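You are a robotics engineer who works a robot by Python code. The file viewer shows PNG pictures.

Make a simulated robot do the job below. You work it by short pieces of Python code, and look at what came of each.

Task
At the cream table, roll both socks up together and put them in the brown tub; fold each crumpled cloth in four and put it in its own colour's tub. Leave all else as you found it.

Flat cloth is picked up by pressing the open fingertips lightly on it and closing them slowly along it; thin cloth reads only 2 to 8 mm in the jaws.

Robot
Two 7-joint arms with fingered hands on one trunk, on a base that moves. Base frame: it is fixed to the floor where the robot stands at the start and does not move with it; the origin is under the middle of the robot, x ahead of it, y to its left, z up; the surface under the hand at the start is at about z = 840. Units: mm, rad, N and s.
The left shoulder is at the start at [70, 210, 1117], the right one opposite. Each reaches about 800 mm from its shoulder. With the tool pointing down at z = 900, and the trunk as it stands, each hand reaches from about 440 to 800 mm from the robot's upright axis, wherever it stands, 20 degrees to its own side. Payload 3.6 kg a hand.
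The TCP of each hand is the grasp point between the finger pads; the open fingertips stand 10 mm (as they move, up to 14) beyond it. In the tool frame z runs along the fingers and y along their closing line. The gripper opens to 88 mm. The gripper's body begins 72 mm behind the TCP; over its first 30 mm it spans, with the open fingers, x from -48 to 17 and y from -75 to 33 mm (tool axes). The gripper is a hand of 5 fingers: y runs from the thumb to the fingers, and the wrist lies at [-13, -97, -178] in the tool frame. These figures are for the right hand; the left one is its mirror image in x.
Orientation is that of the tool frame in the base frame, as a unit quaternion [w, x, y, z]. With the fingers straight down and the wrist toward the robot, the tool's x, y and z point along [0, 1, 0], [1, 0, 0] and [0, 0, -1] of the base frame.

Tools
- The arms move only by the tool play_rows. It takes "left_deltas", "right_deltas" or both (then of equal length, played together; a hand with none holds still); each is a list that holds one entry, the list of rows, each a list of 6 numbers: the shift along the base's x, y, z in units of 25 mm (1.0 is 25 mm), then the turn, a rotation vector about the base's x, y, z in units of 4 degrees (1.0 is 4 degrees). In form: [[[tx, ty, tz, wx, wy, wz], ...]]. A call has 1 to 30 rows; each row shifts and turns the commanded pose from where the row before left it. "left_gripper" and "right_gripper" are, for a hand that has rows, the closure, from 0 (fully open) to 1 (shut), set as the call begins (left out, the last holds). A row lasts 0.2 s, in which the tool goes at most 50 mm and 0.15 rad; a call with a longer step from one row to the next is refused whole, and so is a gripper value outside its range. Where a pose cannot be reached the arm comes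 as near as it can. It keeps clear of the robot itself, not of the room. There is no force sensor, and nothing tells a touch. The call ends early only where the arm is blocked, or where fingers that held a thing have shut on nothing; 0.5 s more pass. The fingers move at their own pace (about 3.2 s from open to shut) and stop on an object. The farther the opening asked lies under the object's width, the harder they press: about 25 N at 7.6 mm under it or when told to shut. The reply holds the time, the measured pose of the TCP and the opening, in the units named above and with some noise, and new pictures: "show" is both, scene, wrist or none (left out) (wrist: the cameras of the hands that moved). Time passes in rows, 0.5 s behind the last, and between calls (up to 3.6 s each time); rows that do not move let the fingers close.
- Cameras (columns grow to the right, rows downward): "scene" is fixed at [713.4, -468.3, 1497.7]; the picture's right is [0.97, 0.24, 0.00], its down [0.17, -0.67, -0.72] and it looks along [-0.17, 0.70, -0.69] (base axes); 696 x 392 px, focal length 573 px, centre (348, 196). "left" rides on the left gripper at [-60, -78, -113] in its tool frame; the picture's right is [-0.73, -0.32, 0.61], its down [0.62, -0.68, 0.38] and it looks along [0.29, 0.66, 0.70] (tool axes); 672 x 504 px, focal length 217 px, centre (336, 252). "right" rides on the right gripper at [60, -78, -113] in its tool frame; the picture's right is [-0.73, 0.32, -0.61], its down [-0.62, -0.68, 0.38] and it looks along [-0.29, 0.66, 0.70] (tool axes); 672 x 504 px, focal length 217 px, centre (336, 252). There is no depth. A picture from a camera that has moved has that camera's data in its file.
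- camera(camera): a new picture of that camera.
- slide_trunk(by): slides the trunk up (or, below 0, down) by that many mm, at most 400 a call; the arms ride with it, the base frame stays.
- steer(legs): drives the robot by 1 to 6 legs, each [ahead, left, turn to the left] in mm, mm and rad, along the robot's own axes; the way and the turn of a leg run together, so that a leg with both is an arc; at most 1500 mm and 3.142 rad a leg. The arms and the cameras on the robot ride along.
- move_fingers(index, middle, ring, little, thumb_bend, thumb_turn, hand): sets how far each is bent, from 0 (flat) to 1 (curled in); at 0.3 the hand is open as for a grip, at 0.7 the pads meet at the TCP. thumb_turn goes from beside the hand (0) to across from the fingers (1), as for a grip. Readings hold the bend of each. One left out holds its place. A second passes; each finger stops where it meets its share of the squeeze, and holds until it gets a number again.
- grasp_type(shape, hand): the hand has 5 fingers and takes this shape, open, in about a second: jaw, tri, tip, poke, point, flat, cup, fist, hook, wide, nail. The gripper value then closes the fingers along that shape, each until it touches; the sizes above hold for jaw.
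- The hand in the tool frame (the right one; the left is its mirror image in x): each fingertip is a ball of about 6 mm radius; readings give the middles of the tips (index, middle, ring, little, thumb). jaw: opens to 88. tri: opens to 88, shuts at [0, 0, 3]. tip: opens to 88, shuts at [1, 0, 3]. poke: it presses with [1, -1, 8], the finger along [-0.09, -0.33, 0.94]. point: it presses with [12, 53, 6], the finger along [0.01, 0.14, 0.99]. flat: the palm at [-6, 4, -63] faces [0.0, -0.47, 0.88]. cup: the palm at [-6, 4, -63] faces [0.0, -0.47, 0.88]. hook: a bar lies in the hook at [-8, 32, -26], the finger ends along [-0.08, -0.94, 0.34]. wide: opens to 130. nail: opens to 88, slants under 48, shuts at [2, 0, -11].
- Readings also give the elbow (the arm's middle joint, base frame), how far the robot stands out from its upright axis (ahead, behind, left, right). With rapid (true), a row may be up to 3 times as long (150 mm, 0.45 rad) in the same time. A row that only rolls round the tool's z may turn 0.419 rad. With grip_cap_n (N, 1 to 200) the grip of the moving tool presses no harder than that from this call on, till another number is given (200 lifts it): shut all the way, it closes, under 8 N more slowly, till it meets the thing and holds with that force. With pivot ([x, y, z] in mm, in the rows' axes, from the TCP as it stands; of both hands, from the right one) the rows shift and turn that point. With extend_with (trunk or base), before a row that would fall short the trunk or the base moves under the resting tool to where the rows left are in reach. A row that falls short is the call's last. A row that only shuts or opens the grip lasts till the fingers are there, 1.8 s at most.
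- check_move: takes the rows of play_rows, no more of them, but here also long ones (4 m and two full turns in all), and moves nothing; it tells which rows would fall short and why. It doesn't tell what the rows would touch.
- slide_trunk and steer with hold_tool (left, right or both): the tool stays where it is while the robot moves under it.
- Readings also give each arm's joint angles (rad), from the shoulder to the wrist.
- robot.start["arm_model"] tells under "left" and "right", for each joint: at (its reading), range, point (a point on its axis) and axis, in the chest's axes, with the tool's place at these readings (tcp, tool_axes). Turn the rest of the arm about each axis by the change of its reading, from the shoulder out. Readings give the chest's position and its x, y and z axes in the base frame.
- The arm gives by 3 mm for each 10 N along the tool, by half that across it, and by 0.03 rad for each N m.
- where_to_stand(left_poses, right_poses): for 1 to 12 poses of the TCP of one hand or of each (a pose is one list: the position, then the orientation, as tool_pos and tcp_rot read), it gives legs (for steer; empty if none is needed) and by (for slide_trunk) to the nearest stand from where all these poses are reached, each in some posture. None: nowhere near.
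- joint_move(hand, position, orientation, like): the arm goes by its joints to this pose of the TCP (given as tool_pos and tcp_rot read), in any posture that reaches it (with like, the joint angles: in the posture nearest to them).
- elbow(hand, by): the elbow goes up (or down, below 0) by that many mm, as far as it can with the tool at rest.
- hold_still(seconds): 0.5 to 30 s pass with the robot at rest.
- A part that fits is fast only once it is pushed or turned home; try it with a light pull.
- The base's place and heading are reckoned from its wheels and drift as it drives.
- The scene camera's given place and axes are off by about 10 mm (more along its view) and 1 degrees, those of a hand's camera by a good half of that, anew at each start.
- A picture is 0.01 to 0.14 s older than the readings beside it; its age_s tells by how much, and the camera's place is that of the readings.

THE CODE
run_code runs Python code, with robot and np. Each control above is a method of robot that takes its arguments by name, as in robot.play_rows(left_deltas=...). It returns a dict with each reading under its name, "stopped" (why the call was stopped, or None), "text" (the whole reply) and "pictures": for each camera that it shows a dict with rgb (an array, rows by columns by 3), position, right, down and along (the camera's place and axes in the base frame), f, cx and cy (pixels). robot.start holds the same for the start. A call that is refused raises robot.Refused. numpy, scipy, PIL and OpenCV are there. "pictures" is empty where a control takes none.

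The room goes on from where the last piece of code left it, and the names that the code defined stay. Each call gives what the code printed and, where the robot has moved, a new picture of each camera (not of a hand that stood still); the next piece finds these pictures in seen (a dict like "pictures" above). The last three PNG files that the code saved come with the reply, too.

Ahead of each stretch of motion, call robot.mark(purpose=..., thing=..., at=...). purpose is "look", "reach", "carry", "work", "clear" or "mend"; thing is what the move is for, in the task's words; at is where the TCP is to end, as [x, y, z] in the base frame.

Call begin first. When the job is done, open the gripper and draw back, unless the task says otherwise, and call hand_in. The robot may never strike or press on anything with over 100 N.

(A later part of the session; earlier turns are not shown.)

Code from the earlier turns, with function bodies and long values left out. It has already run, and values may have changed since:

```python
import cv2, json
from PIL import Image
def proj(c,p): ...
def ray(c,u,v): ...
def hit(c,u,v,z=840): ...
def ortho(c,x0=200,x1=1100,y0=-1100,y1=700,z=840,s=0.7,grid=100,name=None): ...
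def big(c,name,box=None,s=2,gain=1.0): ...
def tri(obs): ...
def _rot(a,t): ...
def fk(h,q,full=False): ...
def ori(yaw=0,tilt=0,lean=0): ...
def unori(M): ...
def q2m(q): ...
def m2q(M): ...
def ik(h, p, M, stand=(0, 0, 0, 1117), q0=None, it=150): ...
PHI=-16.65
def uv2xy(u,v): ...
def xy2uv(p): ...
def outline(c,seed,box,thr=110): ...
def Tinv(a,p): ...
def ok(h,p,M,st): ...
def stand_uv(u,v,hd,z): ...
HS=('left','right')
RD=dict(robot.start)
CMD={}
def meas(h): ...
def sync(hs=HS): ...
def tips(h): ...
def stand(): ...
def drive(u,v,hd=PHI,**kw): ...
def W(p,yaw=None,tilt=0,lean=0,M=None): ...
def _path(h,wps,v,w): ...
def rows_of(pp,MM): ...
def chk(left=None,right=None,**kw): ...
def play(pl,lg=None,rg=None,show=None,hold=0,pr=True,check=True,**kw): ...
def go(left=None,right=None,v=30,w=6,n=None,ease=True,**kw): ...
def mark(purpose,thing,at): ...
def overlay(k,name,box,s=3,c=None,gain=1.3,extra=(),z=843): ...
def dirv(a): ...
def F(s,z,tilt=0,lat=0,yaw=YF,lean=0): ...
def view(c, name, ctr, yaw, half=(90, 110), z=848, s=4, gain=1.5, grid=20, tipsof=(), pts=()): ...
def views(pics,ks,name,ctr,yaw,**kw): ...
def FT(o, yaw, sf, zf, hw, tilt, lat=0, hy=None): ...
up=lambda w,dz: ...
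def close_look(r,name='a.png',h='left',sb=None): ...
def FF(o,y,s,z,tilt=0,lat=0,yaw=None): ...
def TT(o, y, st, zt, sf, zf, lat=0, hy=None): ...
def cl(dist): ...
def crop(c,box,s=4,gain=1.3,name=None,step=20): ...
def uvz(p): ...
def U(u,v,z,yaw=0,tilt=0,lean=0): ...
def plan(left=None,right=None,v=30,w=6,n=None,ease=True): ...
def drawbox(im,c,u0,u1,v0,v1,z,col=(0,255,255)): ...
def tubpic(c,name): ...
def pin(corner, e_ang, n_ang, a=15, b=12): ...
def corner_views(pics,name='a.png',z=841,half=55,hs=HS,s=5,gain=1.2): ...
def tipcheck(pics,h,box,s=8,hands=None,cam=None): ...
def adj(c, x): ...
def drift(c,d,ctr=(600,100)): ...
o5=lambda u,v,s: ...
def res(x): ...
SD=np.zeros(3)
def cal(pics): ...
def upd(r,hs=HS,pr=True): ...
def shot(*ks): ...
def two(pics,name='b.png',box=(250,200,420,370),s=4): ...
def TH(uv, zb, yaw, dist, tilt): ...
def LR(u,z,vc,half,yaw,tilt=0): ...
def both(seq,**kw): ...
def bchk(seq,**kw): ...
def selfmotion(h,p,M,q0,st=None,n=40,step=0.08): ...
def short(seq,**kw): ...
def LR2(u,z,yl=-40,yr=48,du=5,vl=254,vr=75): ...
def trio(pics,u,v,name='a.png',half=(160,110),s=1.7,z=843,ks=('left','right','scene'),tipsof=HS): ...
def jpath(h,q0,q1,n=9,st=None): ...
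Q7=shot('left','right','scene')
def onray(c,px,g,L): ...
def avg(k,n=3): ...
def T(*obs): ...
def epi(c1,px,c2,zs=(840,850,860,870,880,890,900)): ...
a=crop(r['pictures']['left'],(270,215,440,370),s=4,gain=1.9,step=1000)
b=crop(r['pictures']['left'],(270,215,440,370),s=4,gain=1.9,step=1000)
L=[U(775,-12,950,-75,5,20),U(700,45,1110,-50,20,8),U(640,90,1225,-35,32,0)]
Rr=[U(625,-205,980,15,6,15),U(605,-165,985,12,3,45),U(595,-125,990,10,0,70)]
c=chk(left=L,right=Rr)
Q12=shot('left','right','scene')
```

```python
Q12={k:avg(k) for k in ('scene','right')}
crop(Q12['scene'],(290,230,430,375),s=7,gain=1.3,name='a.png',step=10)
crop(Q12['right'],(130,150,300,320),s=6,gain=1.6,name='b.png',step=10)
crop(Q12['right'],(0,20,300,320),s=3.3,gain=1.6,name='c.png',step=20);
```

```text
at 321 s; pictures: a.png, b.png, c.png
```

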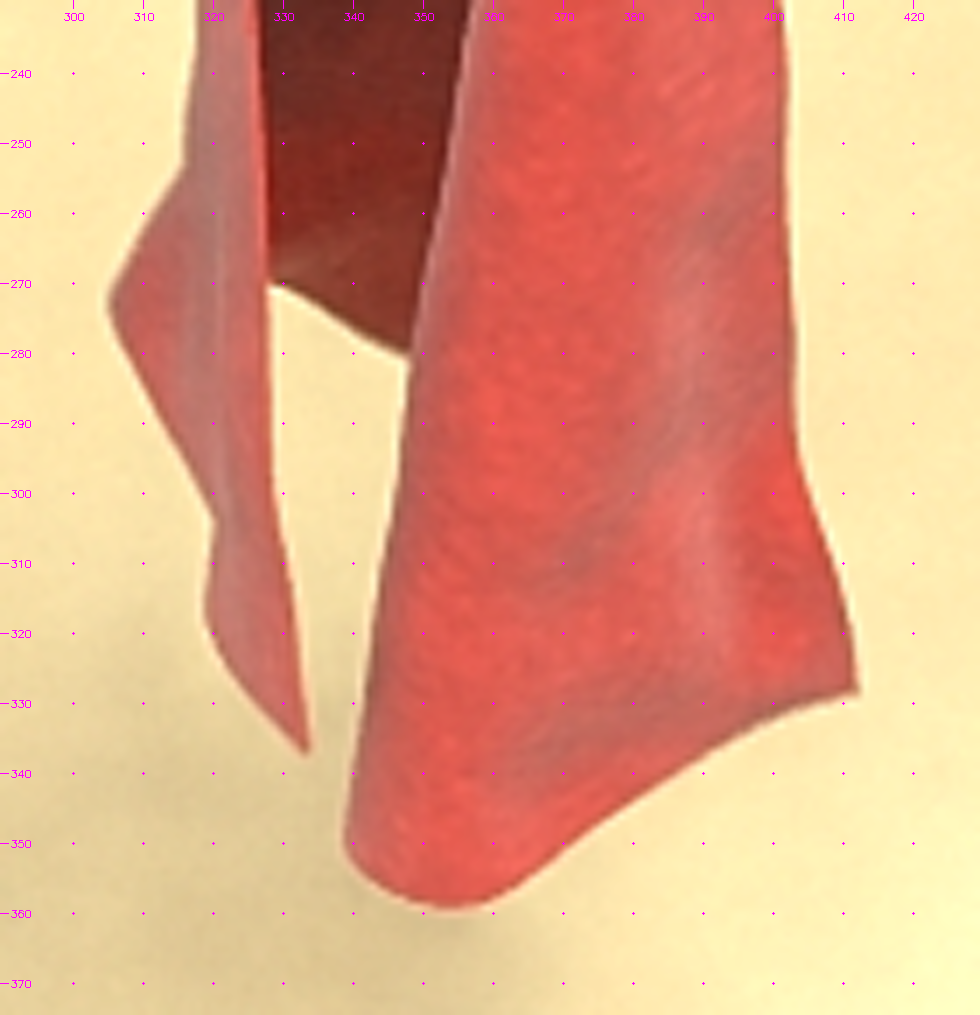

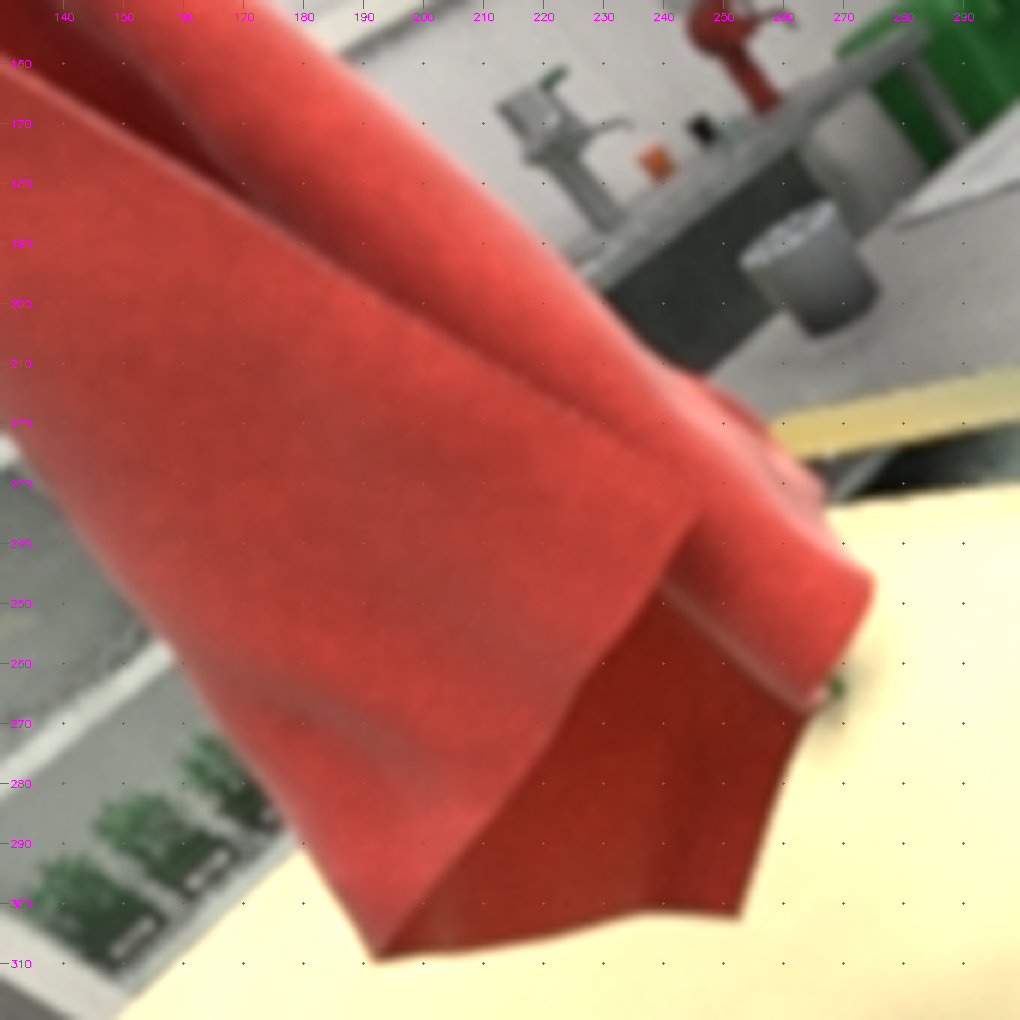

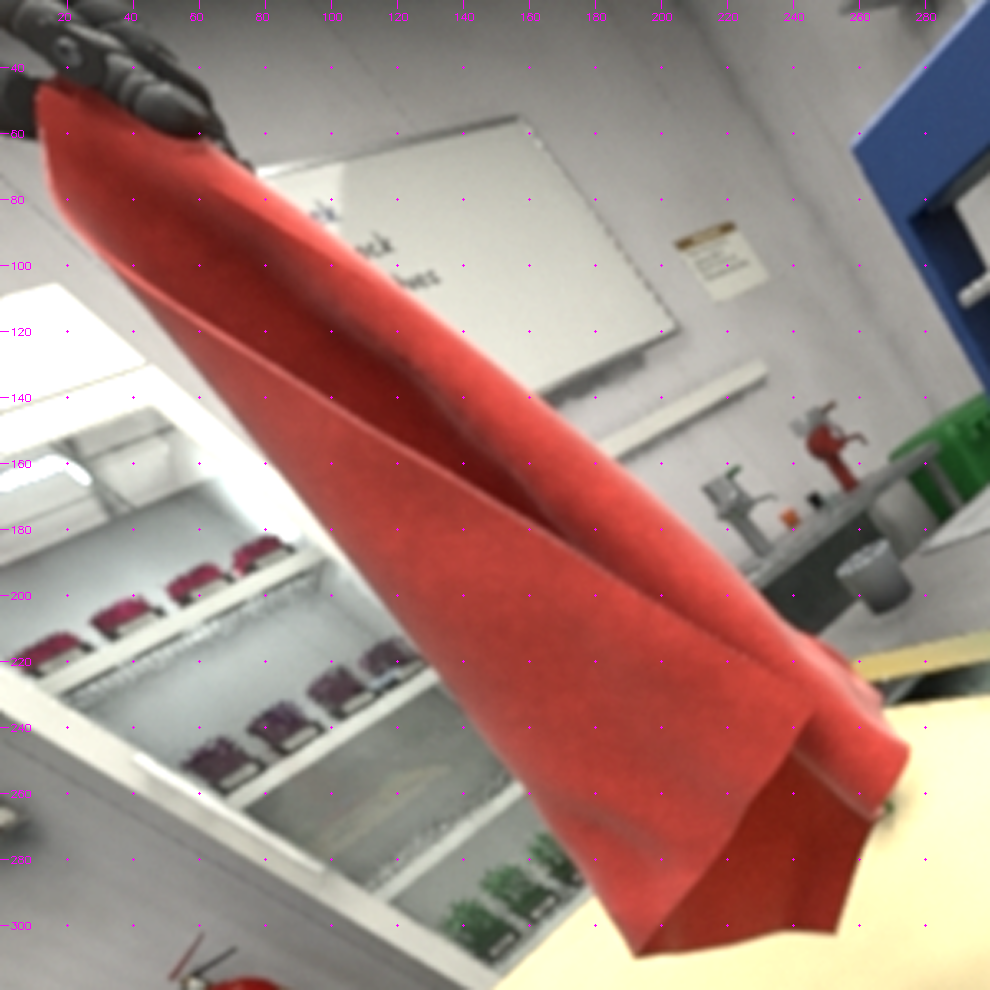

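```python
s,rr=Q12['scene'],Q12['right']
B=T((s,333.5,337.5),(rr,247,232))
T((s,305,272),(rr,192,309))
T((s,355,359),(rr,275,248))
T((s,412,328),(rr,266,231))
def epi2(c1,px,c2,pl,zs):
    for z in zs: p=hit(c1,*px,z);print('  ',z,uvz(p),proj(c2,p)[0].round(1))
print('kink');epi2(s,(319,318),rr,None,(950,960,970,980,990))
print('edge');epi2(s,(328,290),rr,None,(1000,1020,1040,1060))
print('D');epi2(rr,(263,268),s,None,(950,960,970,980))
print('C');epi2(rr,(253,302),s,None,(880,900,920))
im=crop(s,(330,60,440,150),s=8,gain=1.5,step=10)
for p in tips('left'):
    px=proj(s,p)[0];cv2.circle(im,(int((px[0]-330+.5)*8),int((px[1]-60+.5)*8)),int(6*573/proj(s,p)[1]*8),(0,255,255),1)
Image.fromarray(im).save('a.png')
```

```text
[ 641.   12. 1019.] [[-1.3, -3.1], [2.9, -0.3]]
[554.  91. 976.] [[-1.0, -1.4], [1.9, -0.5]]
[660.  24. 977.] [[-0.6, -1.9], [1.5, -0.2]]
[695.  81. 983.] [[-0.3, -0.9], [0.6, -0.1]]
kink
   950 [593.  60. 950.] [242.2 298.5]
   960 [597.  54. 960.] [241.1 291.8]
   970 [601.  49. 970.] [239.9 284.8]
   980 [605.  43. 980.] [238.6 277.4]
   990 [609.  38. 990.] [237.3 269.6]
edge
   1000 [ 602.   67. 1000.] [216.9 267.4]
   1020 [ 610.   54. 1020.] [213.8 250.9]
   1040 [ 619.   42. 1040.] [210.4 232.5]
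   1060 [ 627.   29. 1060.] [206.6 211.8]
D
   950 [647.  73. 950.] [367.  330.1]
   960 [638.  52. 960.] [350.4 336.5]
   970 [630.  30. 970.] [333.  343.3]
   980 [622.   8. 980.] [314.4 350.5]
C
   880 [622. 161. 880.] [382.  301.8]
   900 [613. 124. 900.] [362.3 310.7]
   920 [605.  86. 920.] [340.7 320.4]
at 321 s; pictures: a.png
```

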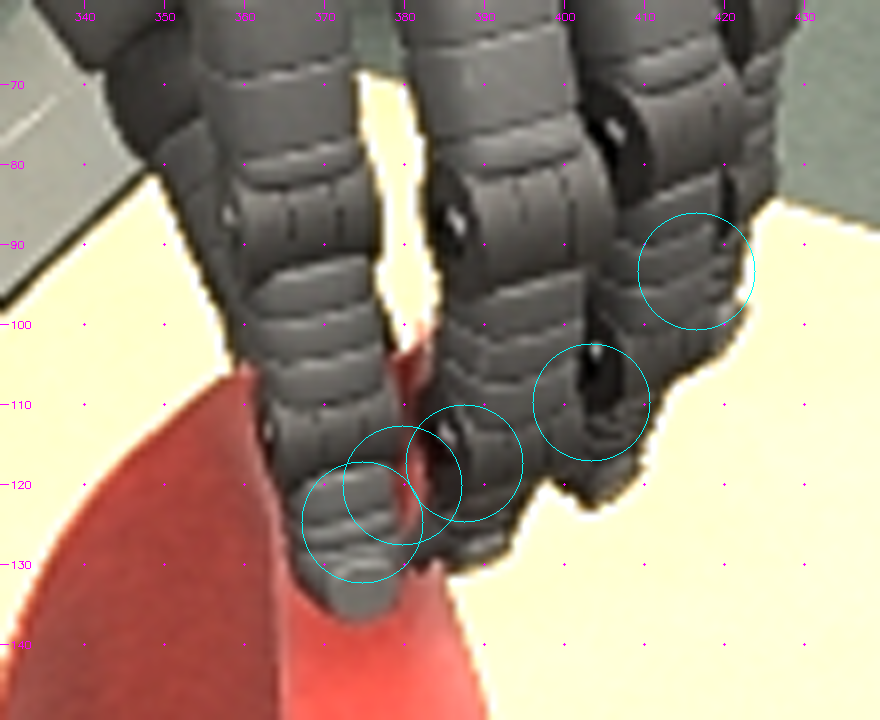

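```python
SD[:2]=uv2xy(2,5.5)-uv2xy(0,0)
s=shot('scene')['scene']
B=T((s,333.5,337.5),(rr,247,232));T((s,305,272),(rr,192,309));T((s,355,359),(rr,275,248))
def back(w,d): return (w[0]-d*w[1][:,2],w[1])
gB=U(624,25,1026,48,0,55)
pre=back(gB,52);print(uvz(pre[0]))
chk(right=[U(650,-65,1040,35,0,62),pre,gB])
mark('reach','red cloth',gB[0])
r=go(right=[U(650,-65,1040,35,0,62),pre],rg=cl(46),show='wrist')
print(RD['right_joint angles'])
Q13={k:avg(k) for k in ('scene','right')}
def tipsover(c,box,s,gain=1.5,hs=('right',),pts=()):
    im=crop(c,box,s=s,gain=gain,step=20)
    for h in hs:
        for p in tips(h):
            px,d=proj(c,p);cv2.circle(im,(int((px[0]-box[0]+.5)*s),int((px[1]-box[1]+.5)*s)),int(6*c['f']/d*s),(0,255,255),1)
    for p in pts:
        px,d=proj(c,p);cv2.circle(im,(int((px[0]-box[0]+.5)*s),int((px[1]-box[1]+.5)*s)),4,(255,255,0),-1)
    return im
Image.fromarray(np.hstack([tipsover(Q13['scene'],(280,240,430,390),5,1.3,pts=[B,gB[0]]),tipsover(Q13['right'],(190,200,377,387),750/187,1.5,pts=[B,gB[0]])])).save('f.png')
```

```text
[ 643.   18. 1018.] [[-1.0, -2.5], [2.4, -0.3]]
[554.  98. 973.] [[-1.1, -1.5], [2.0, -0.5]]
[662.  29. 975.] [[-0.3, -1.0], [0.8, -0.1]]
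[ 656.   -4. 1056.]
11 rows: every row is in reach
right fingertips at the last pose, as now bent (base frame): [[626.0, -136.0, 1029.0], [631.0, -143.0, 1017.0], [637.0, -152.0, 1008.0], [647.0, -164.0, 1003.0], [577.0, -171.0, 1025.0]]
t=324.7 right p=[ 626.9 -192.2 1056.1] err=[-0.3 -1.   0.3] ori=[31.3 -0.1 55.3] w=33.1 tipz=[1052.1 1041.4 1030.6 1026.  1048.6]
[1.466, 0.349, -1.222, 1.0, 2.285, -1.23, 0.038]
at 325 s; pictures: scene, right, f.png
```

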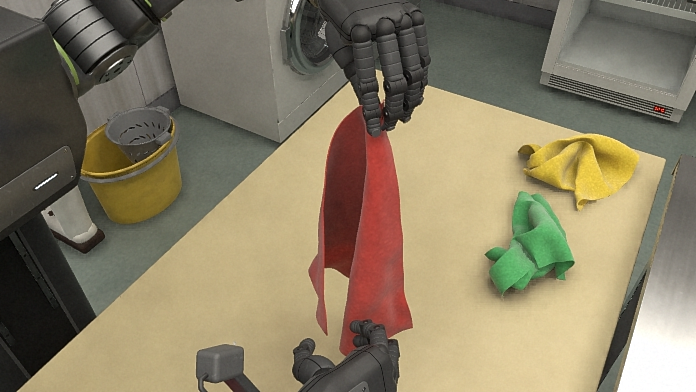

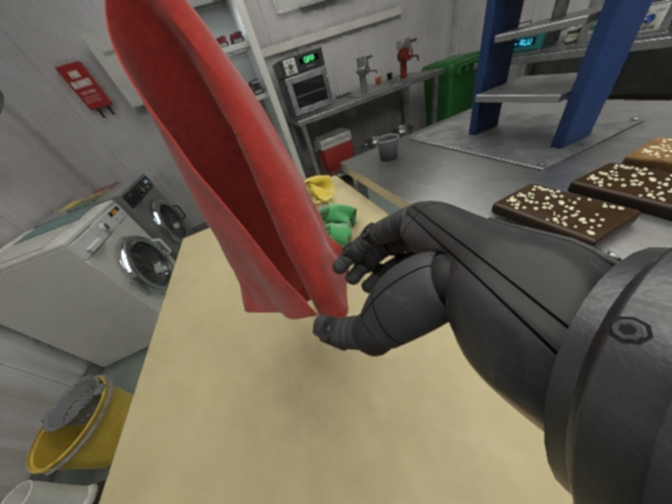

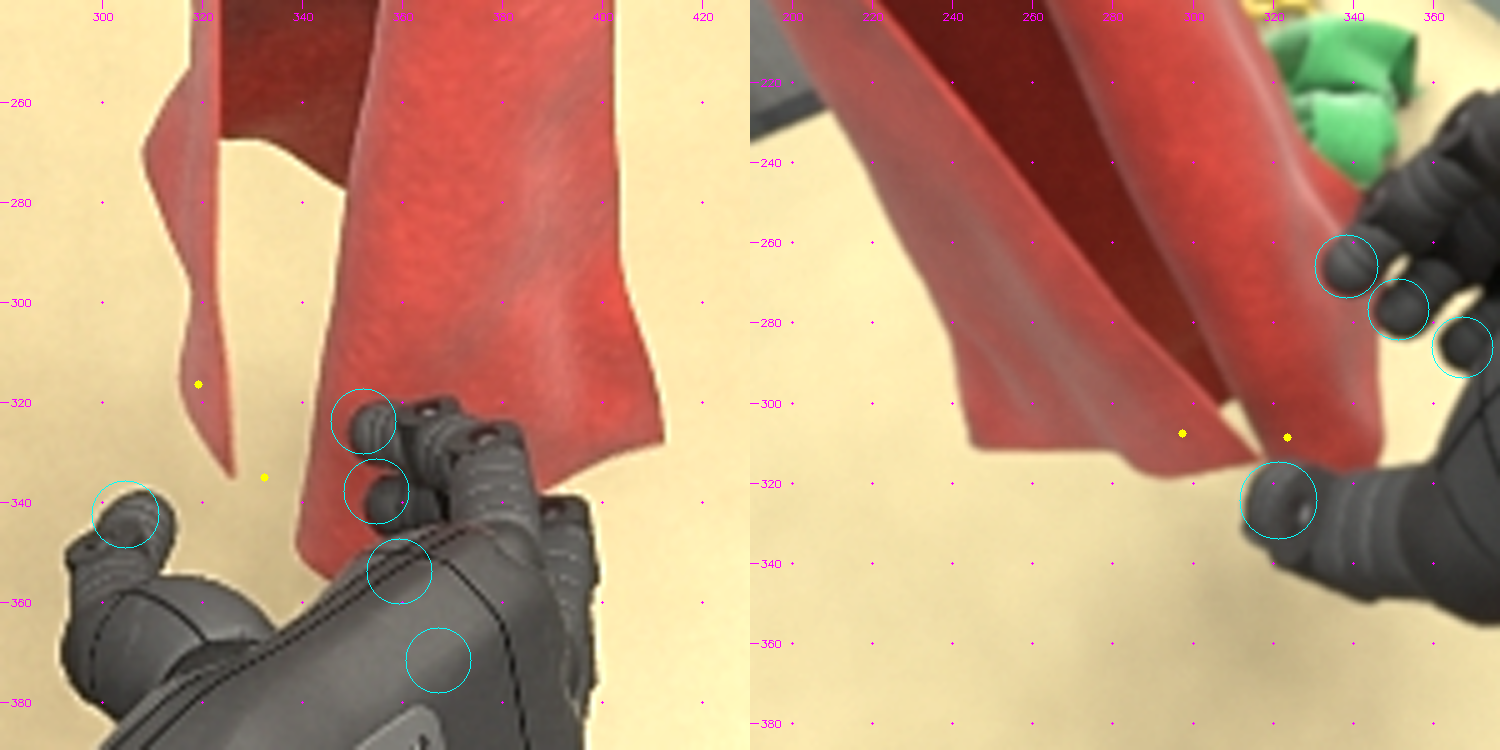

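```python
s,rr=Q13['scene'],Q13['right']
print(uvz(hit(s,324.5,333.5,1019)),uvz(hit(rr,318,315,1019)));T((s,324.5,333.5),(rr,318,315));T((s,306,268),(rr,245,311))
gB=U(622,30,1025,42,0,55)
print(proj(s,gB[0])[0],proj(rr,gB[0])[0])
r=go(right=[gB],rg=cl(40),v=16,show='wrist')
Q14={**shot('scene'),**r['pictures']}
Image.fromarray(np.hstack([tipsover(Q14['scene'],(260,240,410,390),5,1.3),tipsover(Q14['right'],(230,190,417,377),750/187,1.5)])).save('g.png')
```

```text
[ 636.   15. 1019.] [ 637.   14. 1019.]
[ 637.   14. 1019.] [[0.1, 0.6], [-0.5, -0.4]]
[556. 100. 977.] [[0.2, 0.1], [-0.2, 0.0]]
[320.24006673 312.30157281] [294.31946299 305.12248905]
t=326.4 right p=[ 603.8 -150.6 1025.5] err=[-0.7 -1.1  0.5] ori=[25.4 -0.1 54.8] w=26.5 tipz=[1021.1 1011.3 1001.   995.8 1017.9]
at 327 s; pictures: scene, right, g.png
```

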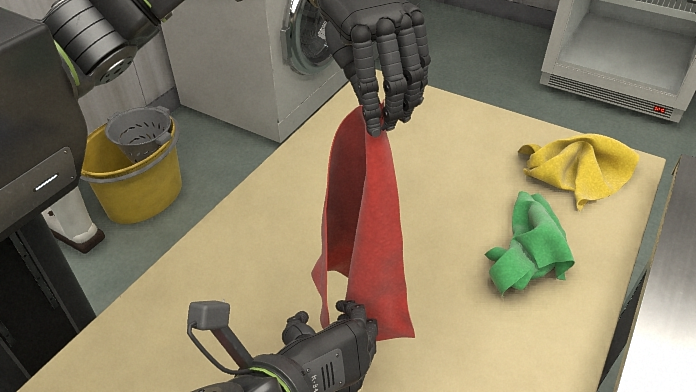

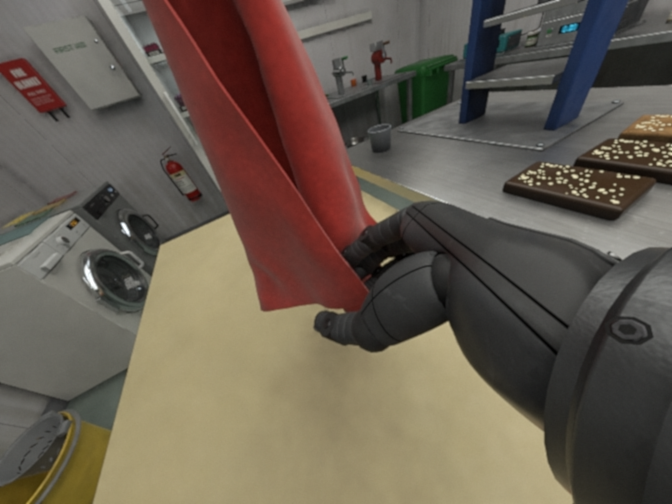

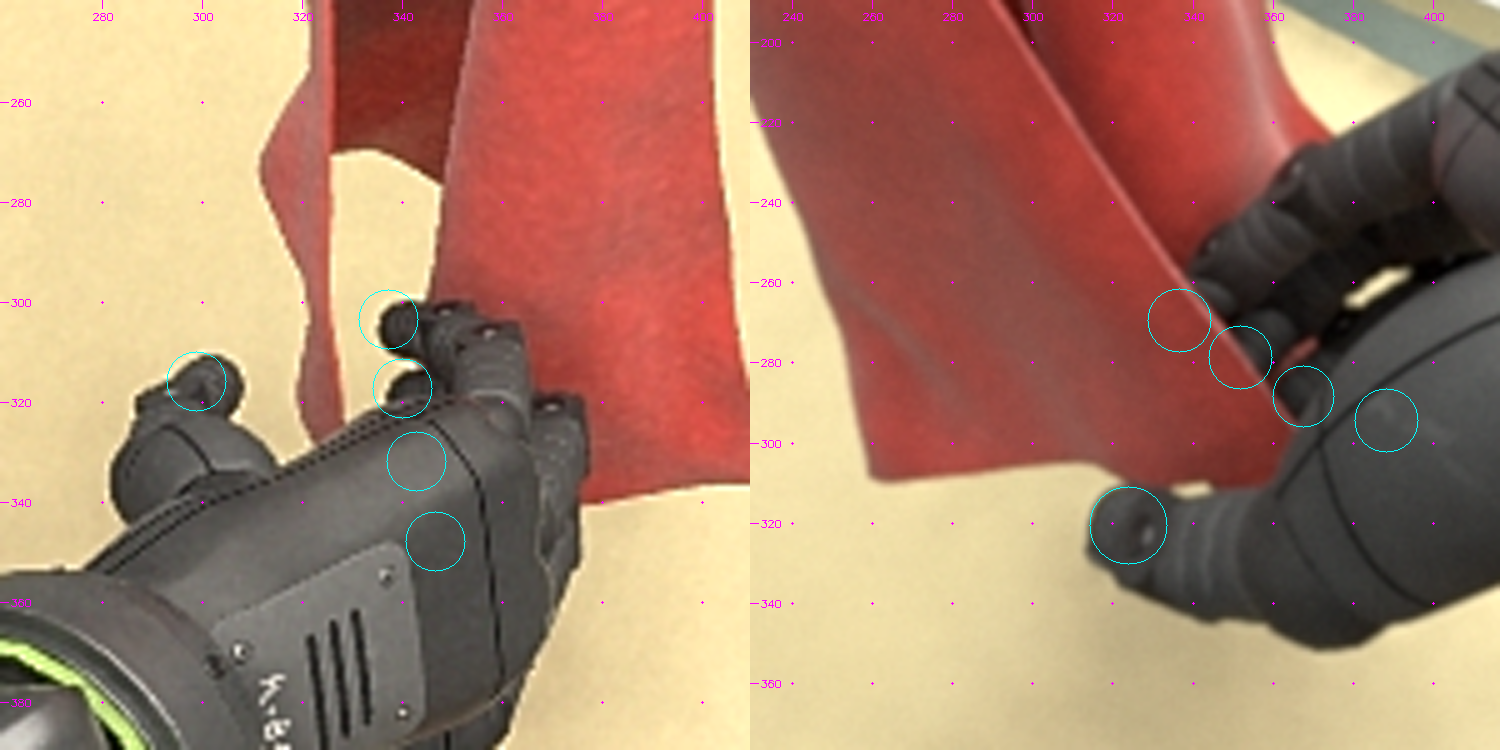

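```python
r=go(right=[gB],n=1,hold=5,rg=1,show='wrist',grip_cap_n=25)
print(RD['right_fingertips'])
Q15={**shot('scene'),**r['pictures']}
Image.fromarray(np.hstack([tipsover(Q15['scene'],(260,240,410,390),5,1.3),tipsover(Q15['right'],(230,190,417,377),750/187,1.5)])).save('h.png')
print(np.linalg.norm(meas('left')[0]-meas('right')[0]))
```

```text
t=329.8 right p=[ 603.8 -150.7 1025.6] err=[-0.7 -1.2  0.6] ori=[25.4 -0.2 54.8] w=0.0 tipz=[1022.9 1010.5 1001.2  995.6 1017. ]
[[6.2, 1.8, 3.1], [-8.0, 2.9, 4.5], [-22.4, -0.8, 0.2], [-36.6, 0.0, -10.2], [-1.2, -4.1, 2.8]]
209.71537854911847
at 330 s; pictures: scene, right, h.png
```

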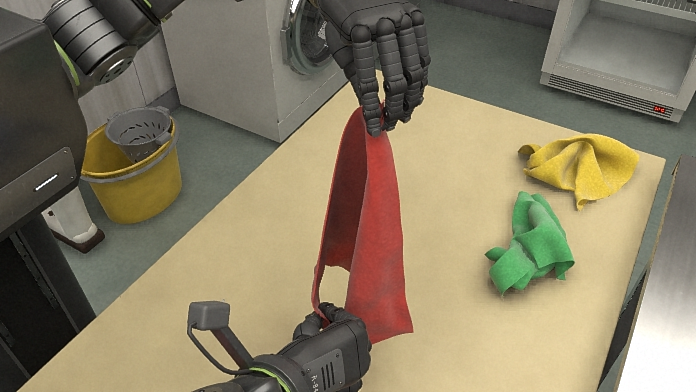

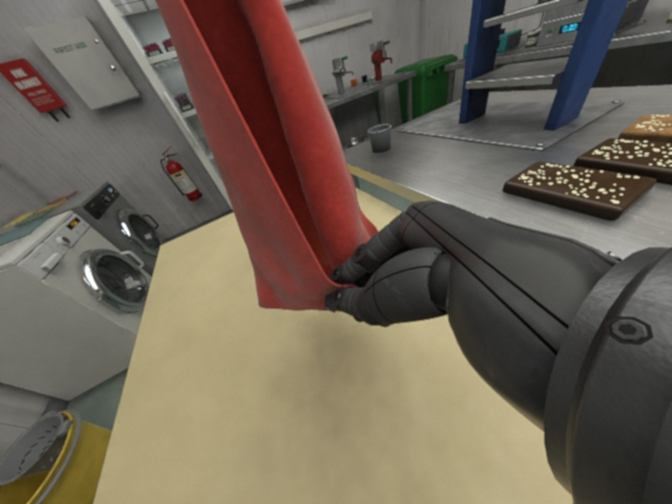

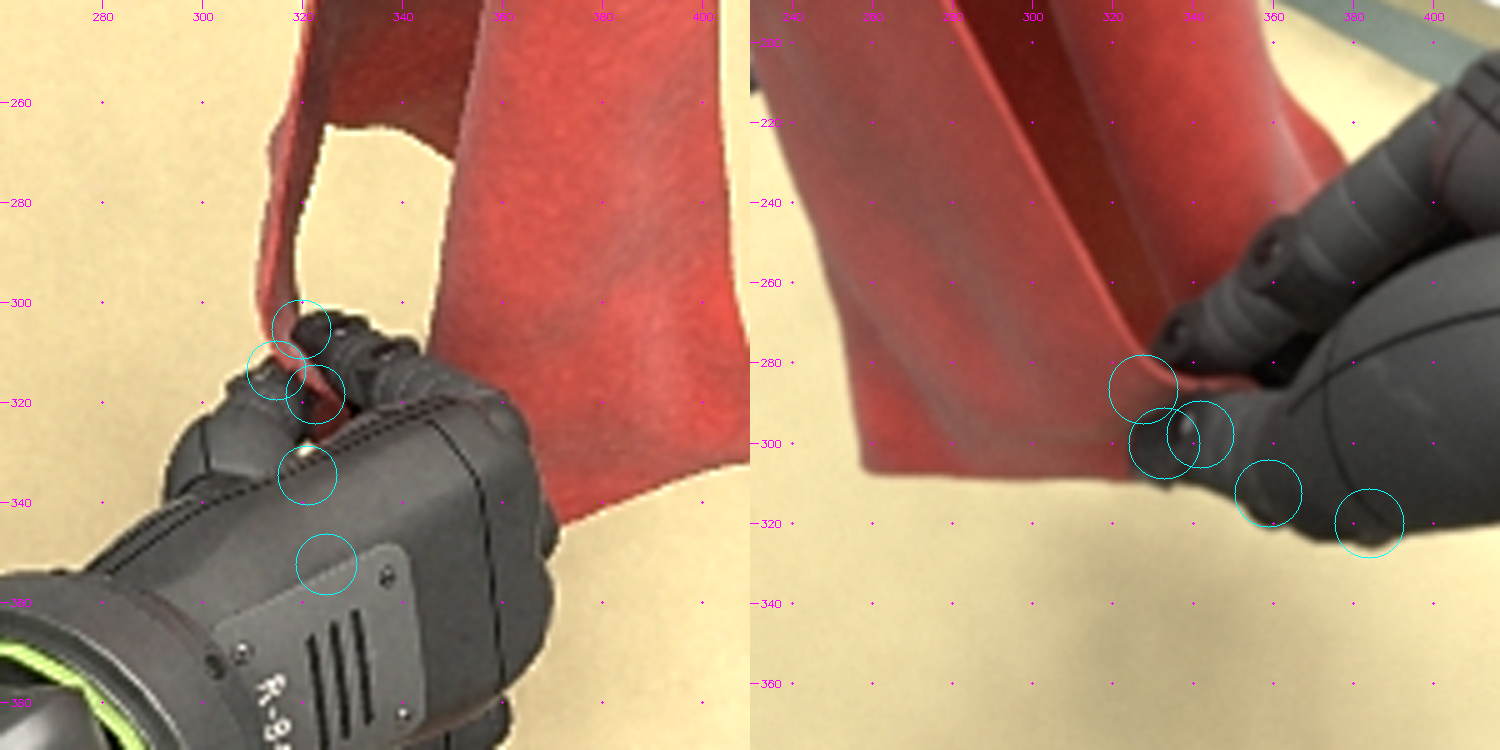

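```python
def level(c1,d1,orL,orR,k=3):
    pL,pR=[np.r_[xy2uv(CMD[h][0]),CMD[h][0][2]] for h in HS];c0=(pL+pR)/2;d0=pL-pR
    oL,oR=[unori(CMD[h][1])-[PHI,0,0] for h in HS];seq=[]
    for s in np.arange(1,k+1)/k:
        e=(1-s)*d0/np.linalg.norm(d0)+s*np.array([0,1,0]);e/=np.linalg.norm(e);D=(1-s)*np.linalg.norm(d0)+s*d1-6*np.sin(np.pi*s)
        c=(1-s)*c0+s*np.array(c1)
        seq.append((U(*(c+e*D/2),*((1-s)*oL+s*np.array(orL))),U(*(c-e*D/2),*((1-s)*oR+s*np.array(orR)))))
    return seq
seq=level((585,20,1130),208,(-8,15,0),(8,15,0))
print([(uvz(a[0]),uvz(b[0])) for a,b in seq])
print(short(seq))
mark('work','red cloth',seq[-1][1][0])
r=both(seq,show='both',hold=2)
print(RD['left_joint angles'],RD['right_joint angles'],RD['left_fingertips'],RD['right_fingertips'])
```

```text
[(array([ 623.,  111., 1205.]), array([ 609.,  -18., 1048.])), (array([ 604.,  127., 1167.]), array([ 597.,  -60., 1089.])), (array([ 585.,  124., 1130.]), array([ 585.,  -84., 1130.]))]
(14, ['every row is in reach'])
t=336.2 left p=[ 596.4  -47.1 1130. ] err=[0.4 1.7 0. ] ori=[-24.9  14.7   0. ] w=0.0 tipz=[1121.4 1121.5 1123.8 1134.4 1122.1]
t=336.2 right p=[ 535.7 -249.4 1130.2] err=[-0.7 -1.3  0.2] ori=[-8.9 15.   0.2] w=0.0 tipz=[1121.7 1120.6 1123.7 1133.9 1120.4]
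[2.513, 0.897, -2.086, 2.155, 1.346, -1.054, 1.204] [2.25, 0.634, -1.77, 2.073, 1.255, -1.262, 1.403] [[-7.0, 5.1, 4.0], [8.6, -0.1, 2.6], [23.5, -1.8, -0.3], [36.6, 0.4, -10.6], [0.8, -1.0, 1.7]] [[6.2, 1.8, 3.1], [-8.0, 2.9, 4.5], [-22.4, -0.8, 0.2], [-36.6, 0.0, -10.2], [-1.2, -4.1, 2.8]]
at 336 s; pictures: scene, right, left
```

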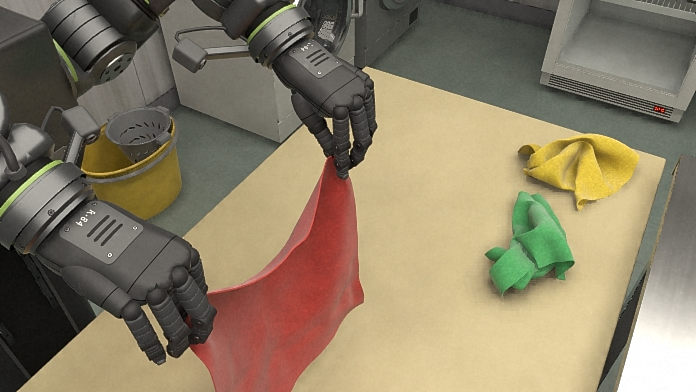

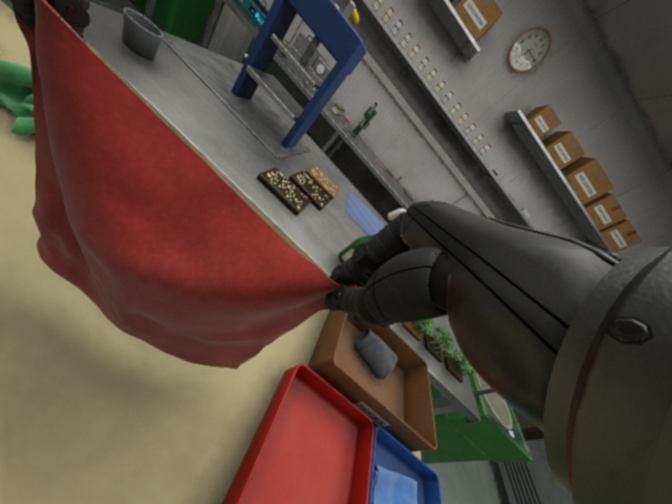

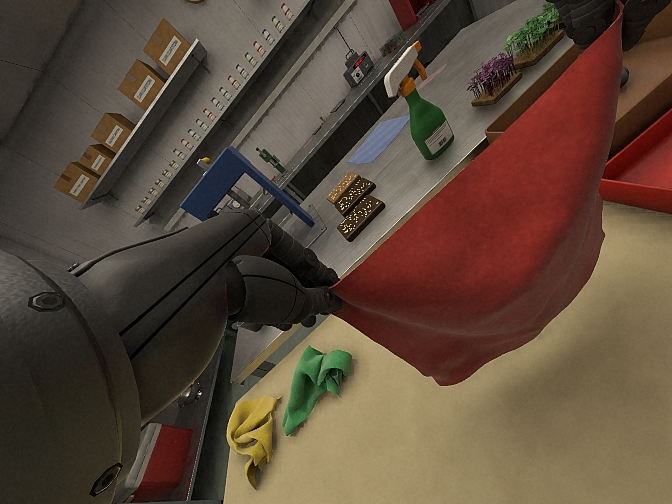

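```python
Q16=shot('left','right','scene')
Image.fromarray(np.hstack([crop(Q16['left'],(320,0,672,400),s=2.3,gain=1.8,step=20),crop(Q16['right'],(0,0,352,400),s=2.3,gain=1.4,step=20)])).save('a.png')
crop(Q16['scene'],(160,130,400,392),s=3.5,gain=1.3,name='b.png',step=20);
```

```text
at 338 s; pictures: a.png, b.png
```

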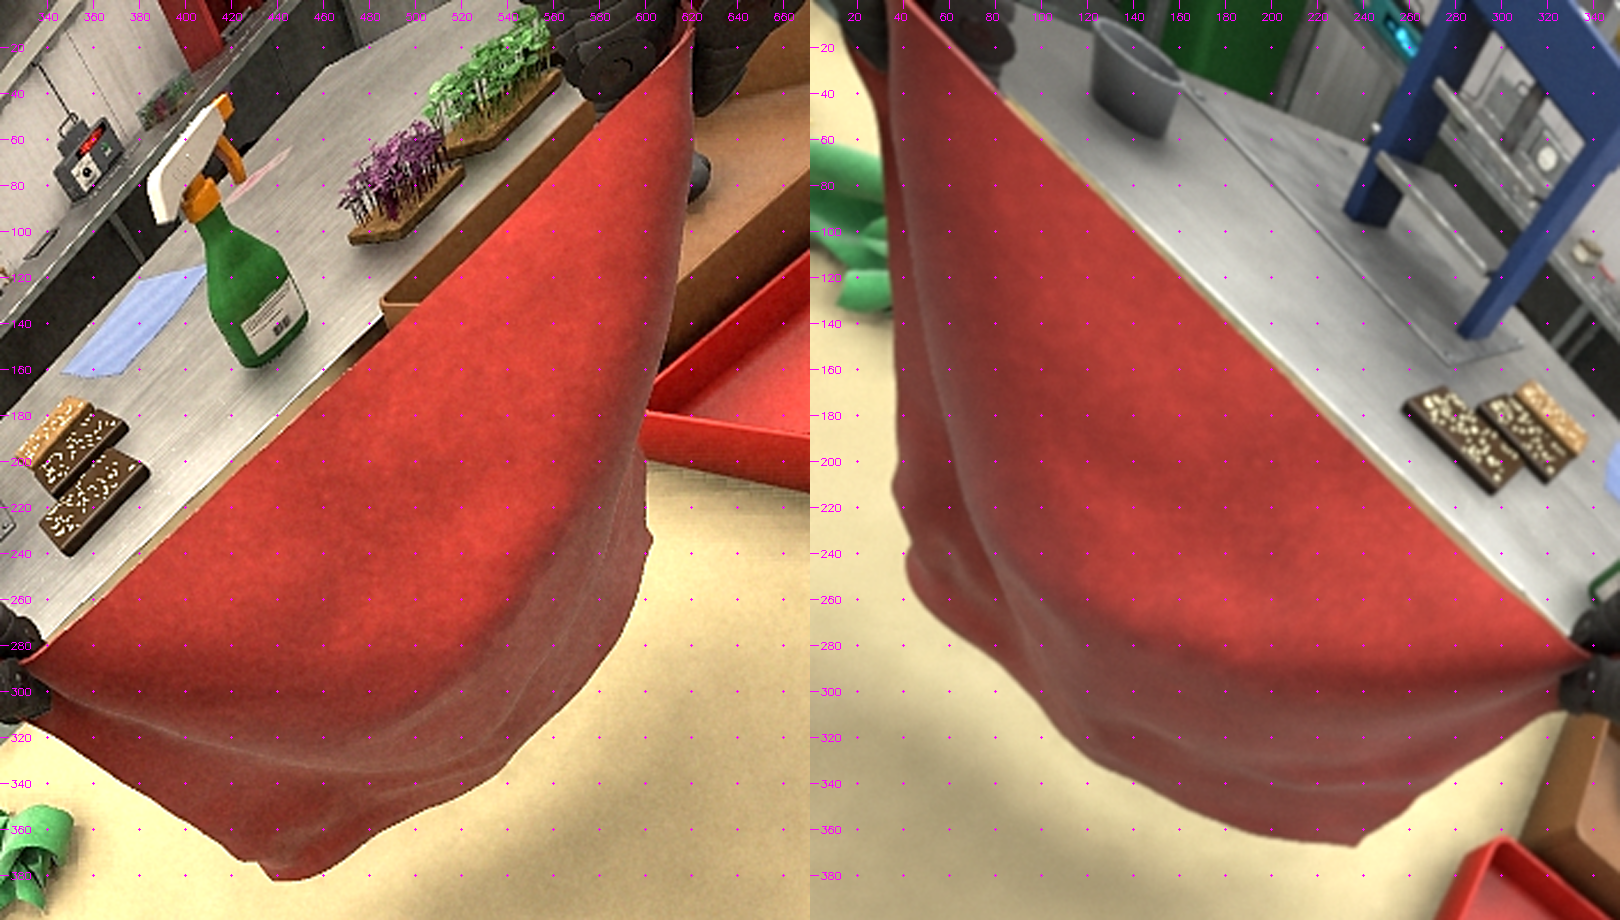

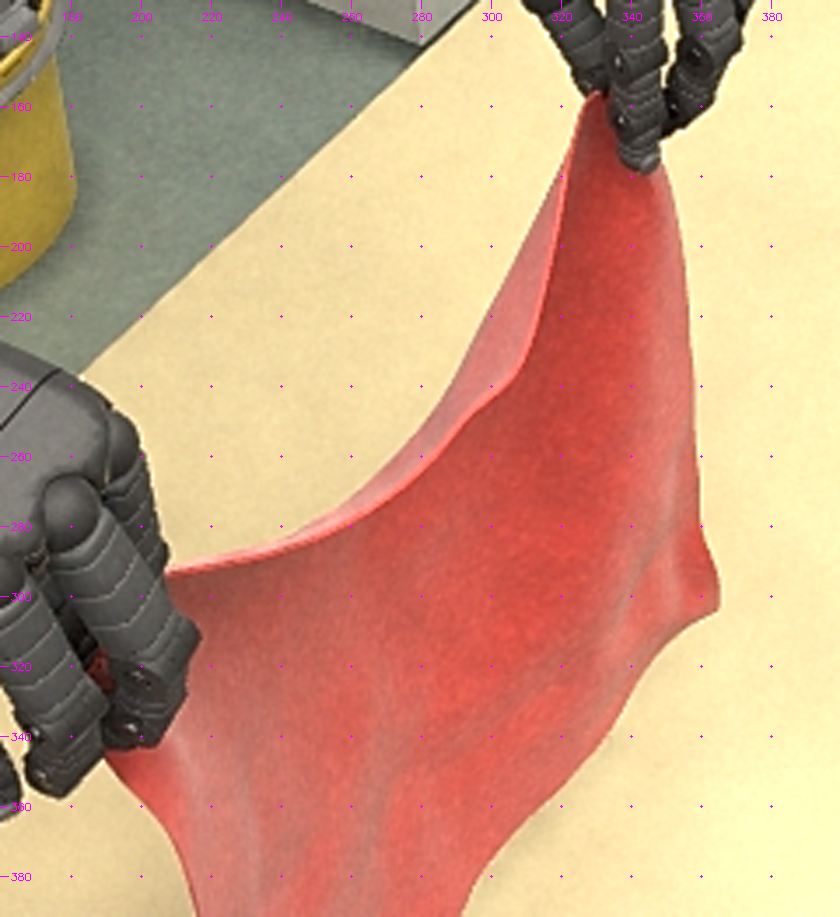

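```python
l,rr,s=[Q16[k] for k in ('left','right','scene')]
D_=T((l,433,375),(rr,42,242),(s,365,303));C_=T((l,603,234),(rr,237,367));print(np.linalg.norm(D_-C_))
def curve3(c1,pxs,c2,poly):
    # points of a curve seen in c1, placed where they meet the polyline seen in c2
    poly=np.array(poly,float);seg=np.vstack([np.linspace(a,b,60) for a,b in zip(poly[:-1],poly[1:])]);out=[]
    for px in pxs:
        d=ray(c1,*px);d=d/np.linalg.norm(d);P_=np.array(c1['position'])+np.arange(250,900,0.5)[:,None]*d
        uv,dd=proj(c2,P_);e=np.linalg.norm(uv[:,None]-seg[None],axis=2).min(1);e[dd<=0]=1e9;out.append(P_[e.argmin()])
    return np.array(out)
E=curve3(s,[(324,168),(319,200),(309,235),(290,254),(265,277),(240,287),(208,293)],l,[(332,287),(345,277),(400,227),(500,131),(580,61),(617,20)])
for p in E: print(uvz(p))
gl,gr=[meas(h)[0]+3*meas(h)[1][:,2] for h in HS]
Pp=np.vstack([gl,E,gr]);print(np.linalg.norm(np.diff(Pp,axis=0),axis=1).round(),np.linalg.norm(np.diff(E,axis=0),axis=1).sum(),uvz(gl),uvz(gr))
```

```text
[607. 151. 882.] [[2.5, 3.1], [4.8, -2.9], [-0.3, 0.3]]
[ 611. -106.  908.] [[-0.5, -0.3], [-0.3, 0.4]]
259.05824070880135
[ 582.  106. 1137.]
[ 595.   76. 1126.]
[ 606.   42. 1117.]
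[ 605.   14. 1118.]
[ 602.  -18. 1120.]
[ 594.  -39. 1126.]
[ 581.  -61. 1134.]
[22. 34. 37. 28. 32. 24. 26. 26.] 181.29714707346722 [ 586.  126. 1127.] [ 585.  -85. 1127.]
at 338 s; pictures: none, as the robot has not moved
```

```python
vc=20;hf=110
seq=[LR(562,1098,vc,hf,8,14),LR(605,1062,vc,hf,8,14),LR(705,1003,vc,hf,8,16),LR(803,945,vc,hf,8,18)]
back_=[LR(750,935,vc,hf,8,18),LR(695,922,vc,hf,8,18),LR(645,898,vc,hf,8,16),LR(612,864,vc,hf,8,14)]
print(short(seq+back_))
mark('work','red cloth',back_[-1][1][0])
r=both(seq,show='both',v=26)
print(RD['left_joint angles'],RD['right_joint angles'])
Q17=r['pictures'];trio(Q17,680,20,'a.png',half=(180,150),s=1.6,z=841)
```

```text
(20, ['every row is in reach'])
t=341.4 left p=[ 807.3 -103.9  944.9] err=[ 0.7  1.6 -0.1] ori=[-24.8  18.    0.1] w=0.0 tipz=[936.7 936.4 938.7 949.2 935.5]
t=341.4 right p=[ 743.4 -318.   945.6] err=[-0.1 -1.7  0.6] ori=[-8.3 17.9 -0. ] w=0.0 tipz=[937.2 936.2 939.2 949.3 935.7]
[1.834, 0.55, -2.117, 1.353, 0.951, -0.559, 1.197] [1.751, 0.346, -1.981, 1.269, 0.894, -0.709, 1.265]
at 341 s; pictures: scene, right, left, a.png
```

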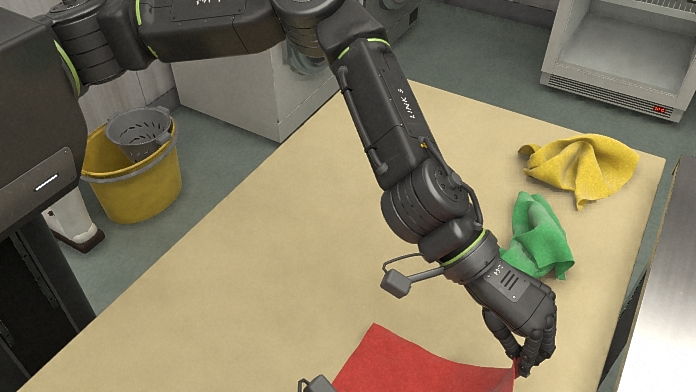

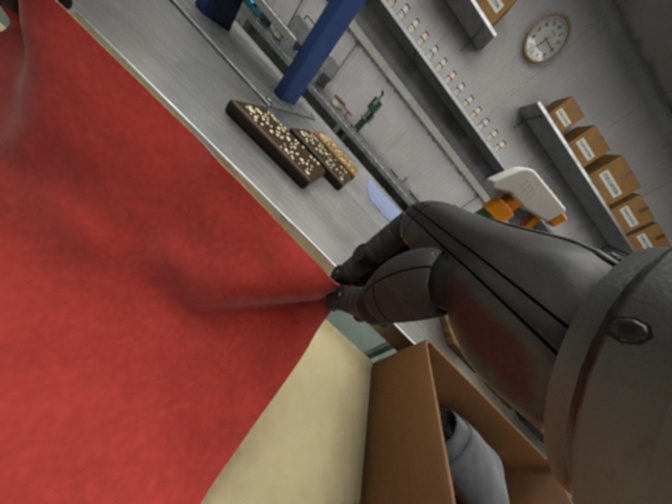

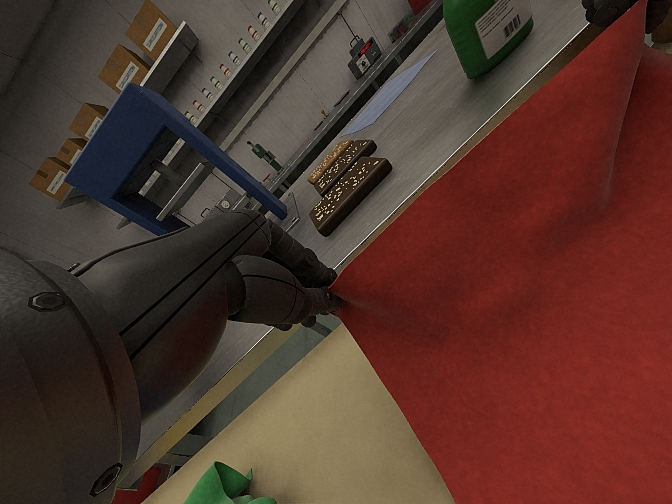

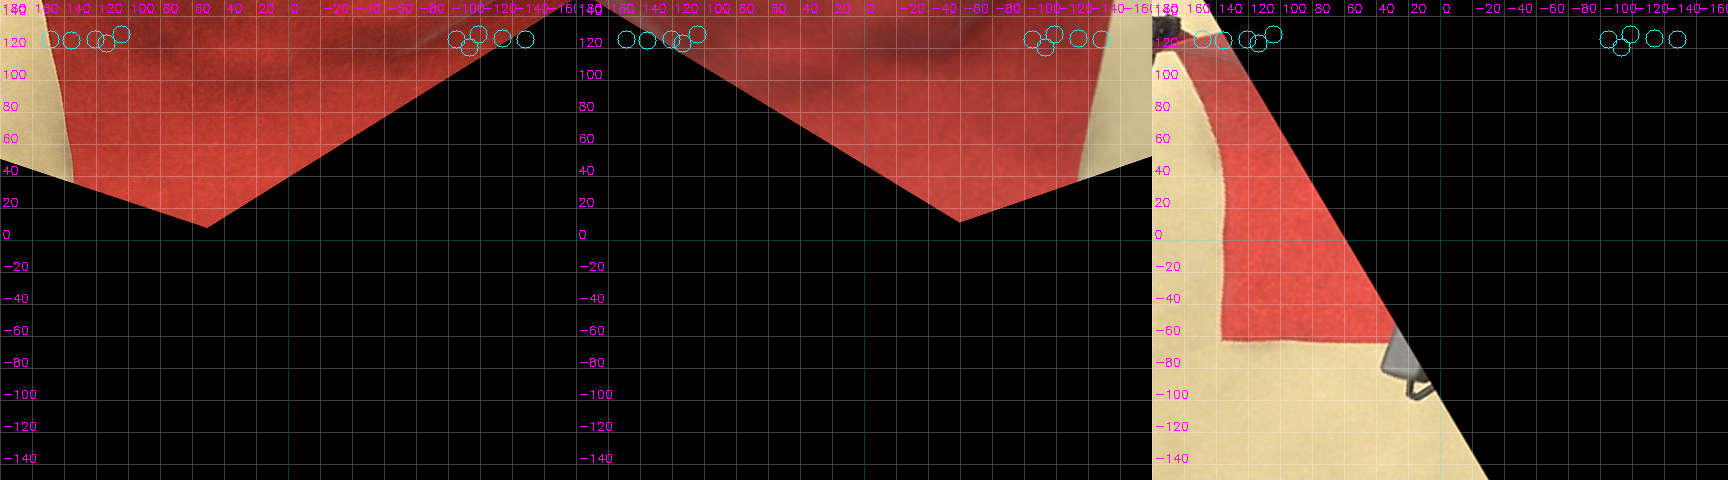

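```python
vc=24
seq=[LR(755,936,22,hf,8,16),LR(705,920,vc,hf,8,14),LR(668,900,vc,hf,8,12)]
r=both(seq,show='both',v=24)
print(RD['left_joint angles'],RD['right_joint angles'])
Q18=r['pictures'];trio(Q18,680,20,'a.png',half=(180,120),s=1.6,z=841)
```

```text
t=343.6 left p=[679.3 -60.7 899.5] err=[ 0.9  2.3 -0.5] ori=[-24.8  12.1   0.2] w=0.0 tipz=[890.6 891.  893.5 904.1 891.2]
t=343.6 right p=[ 614.9 -274.7  899.9] err=[-0.5 -0.9 -0.1] ori=[-8.5 12.  -0. ] w=0.0 tipz=[891.2 890.1 893.5 903.9 890.5]
[1.847, 0.817, -2.126, 1.936, 0.675, -0.829, 1.463] [1.773, 0.518, -2.018, 1.848, 0.703, -0.998, 1.593]
at 344 s; pictures: scene, right, left, a.png
```

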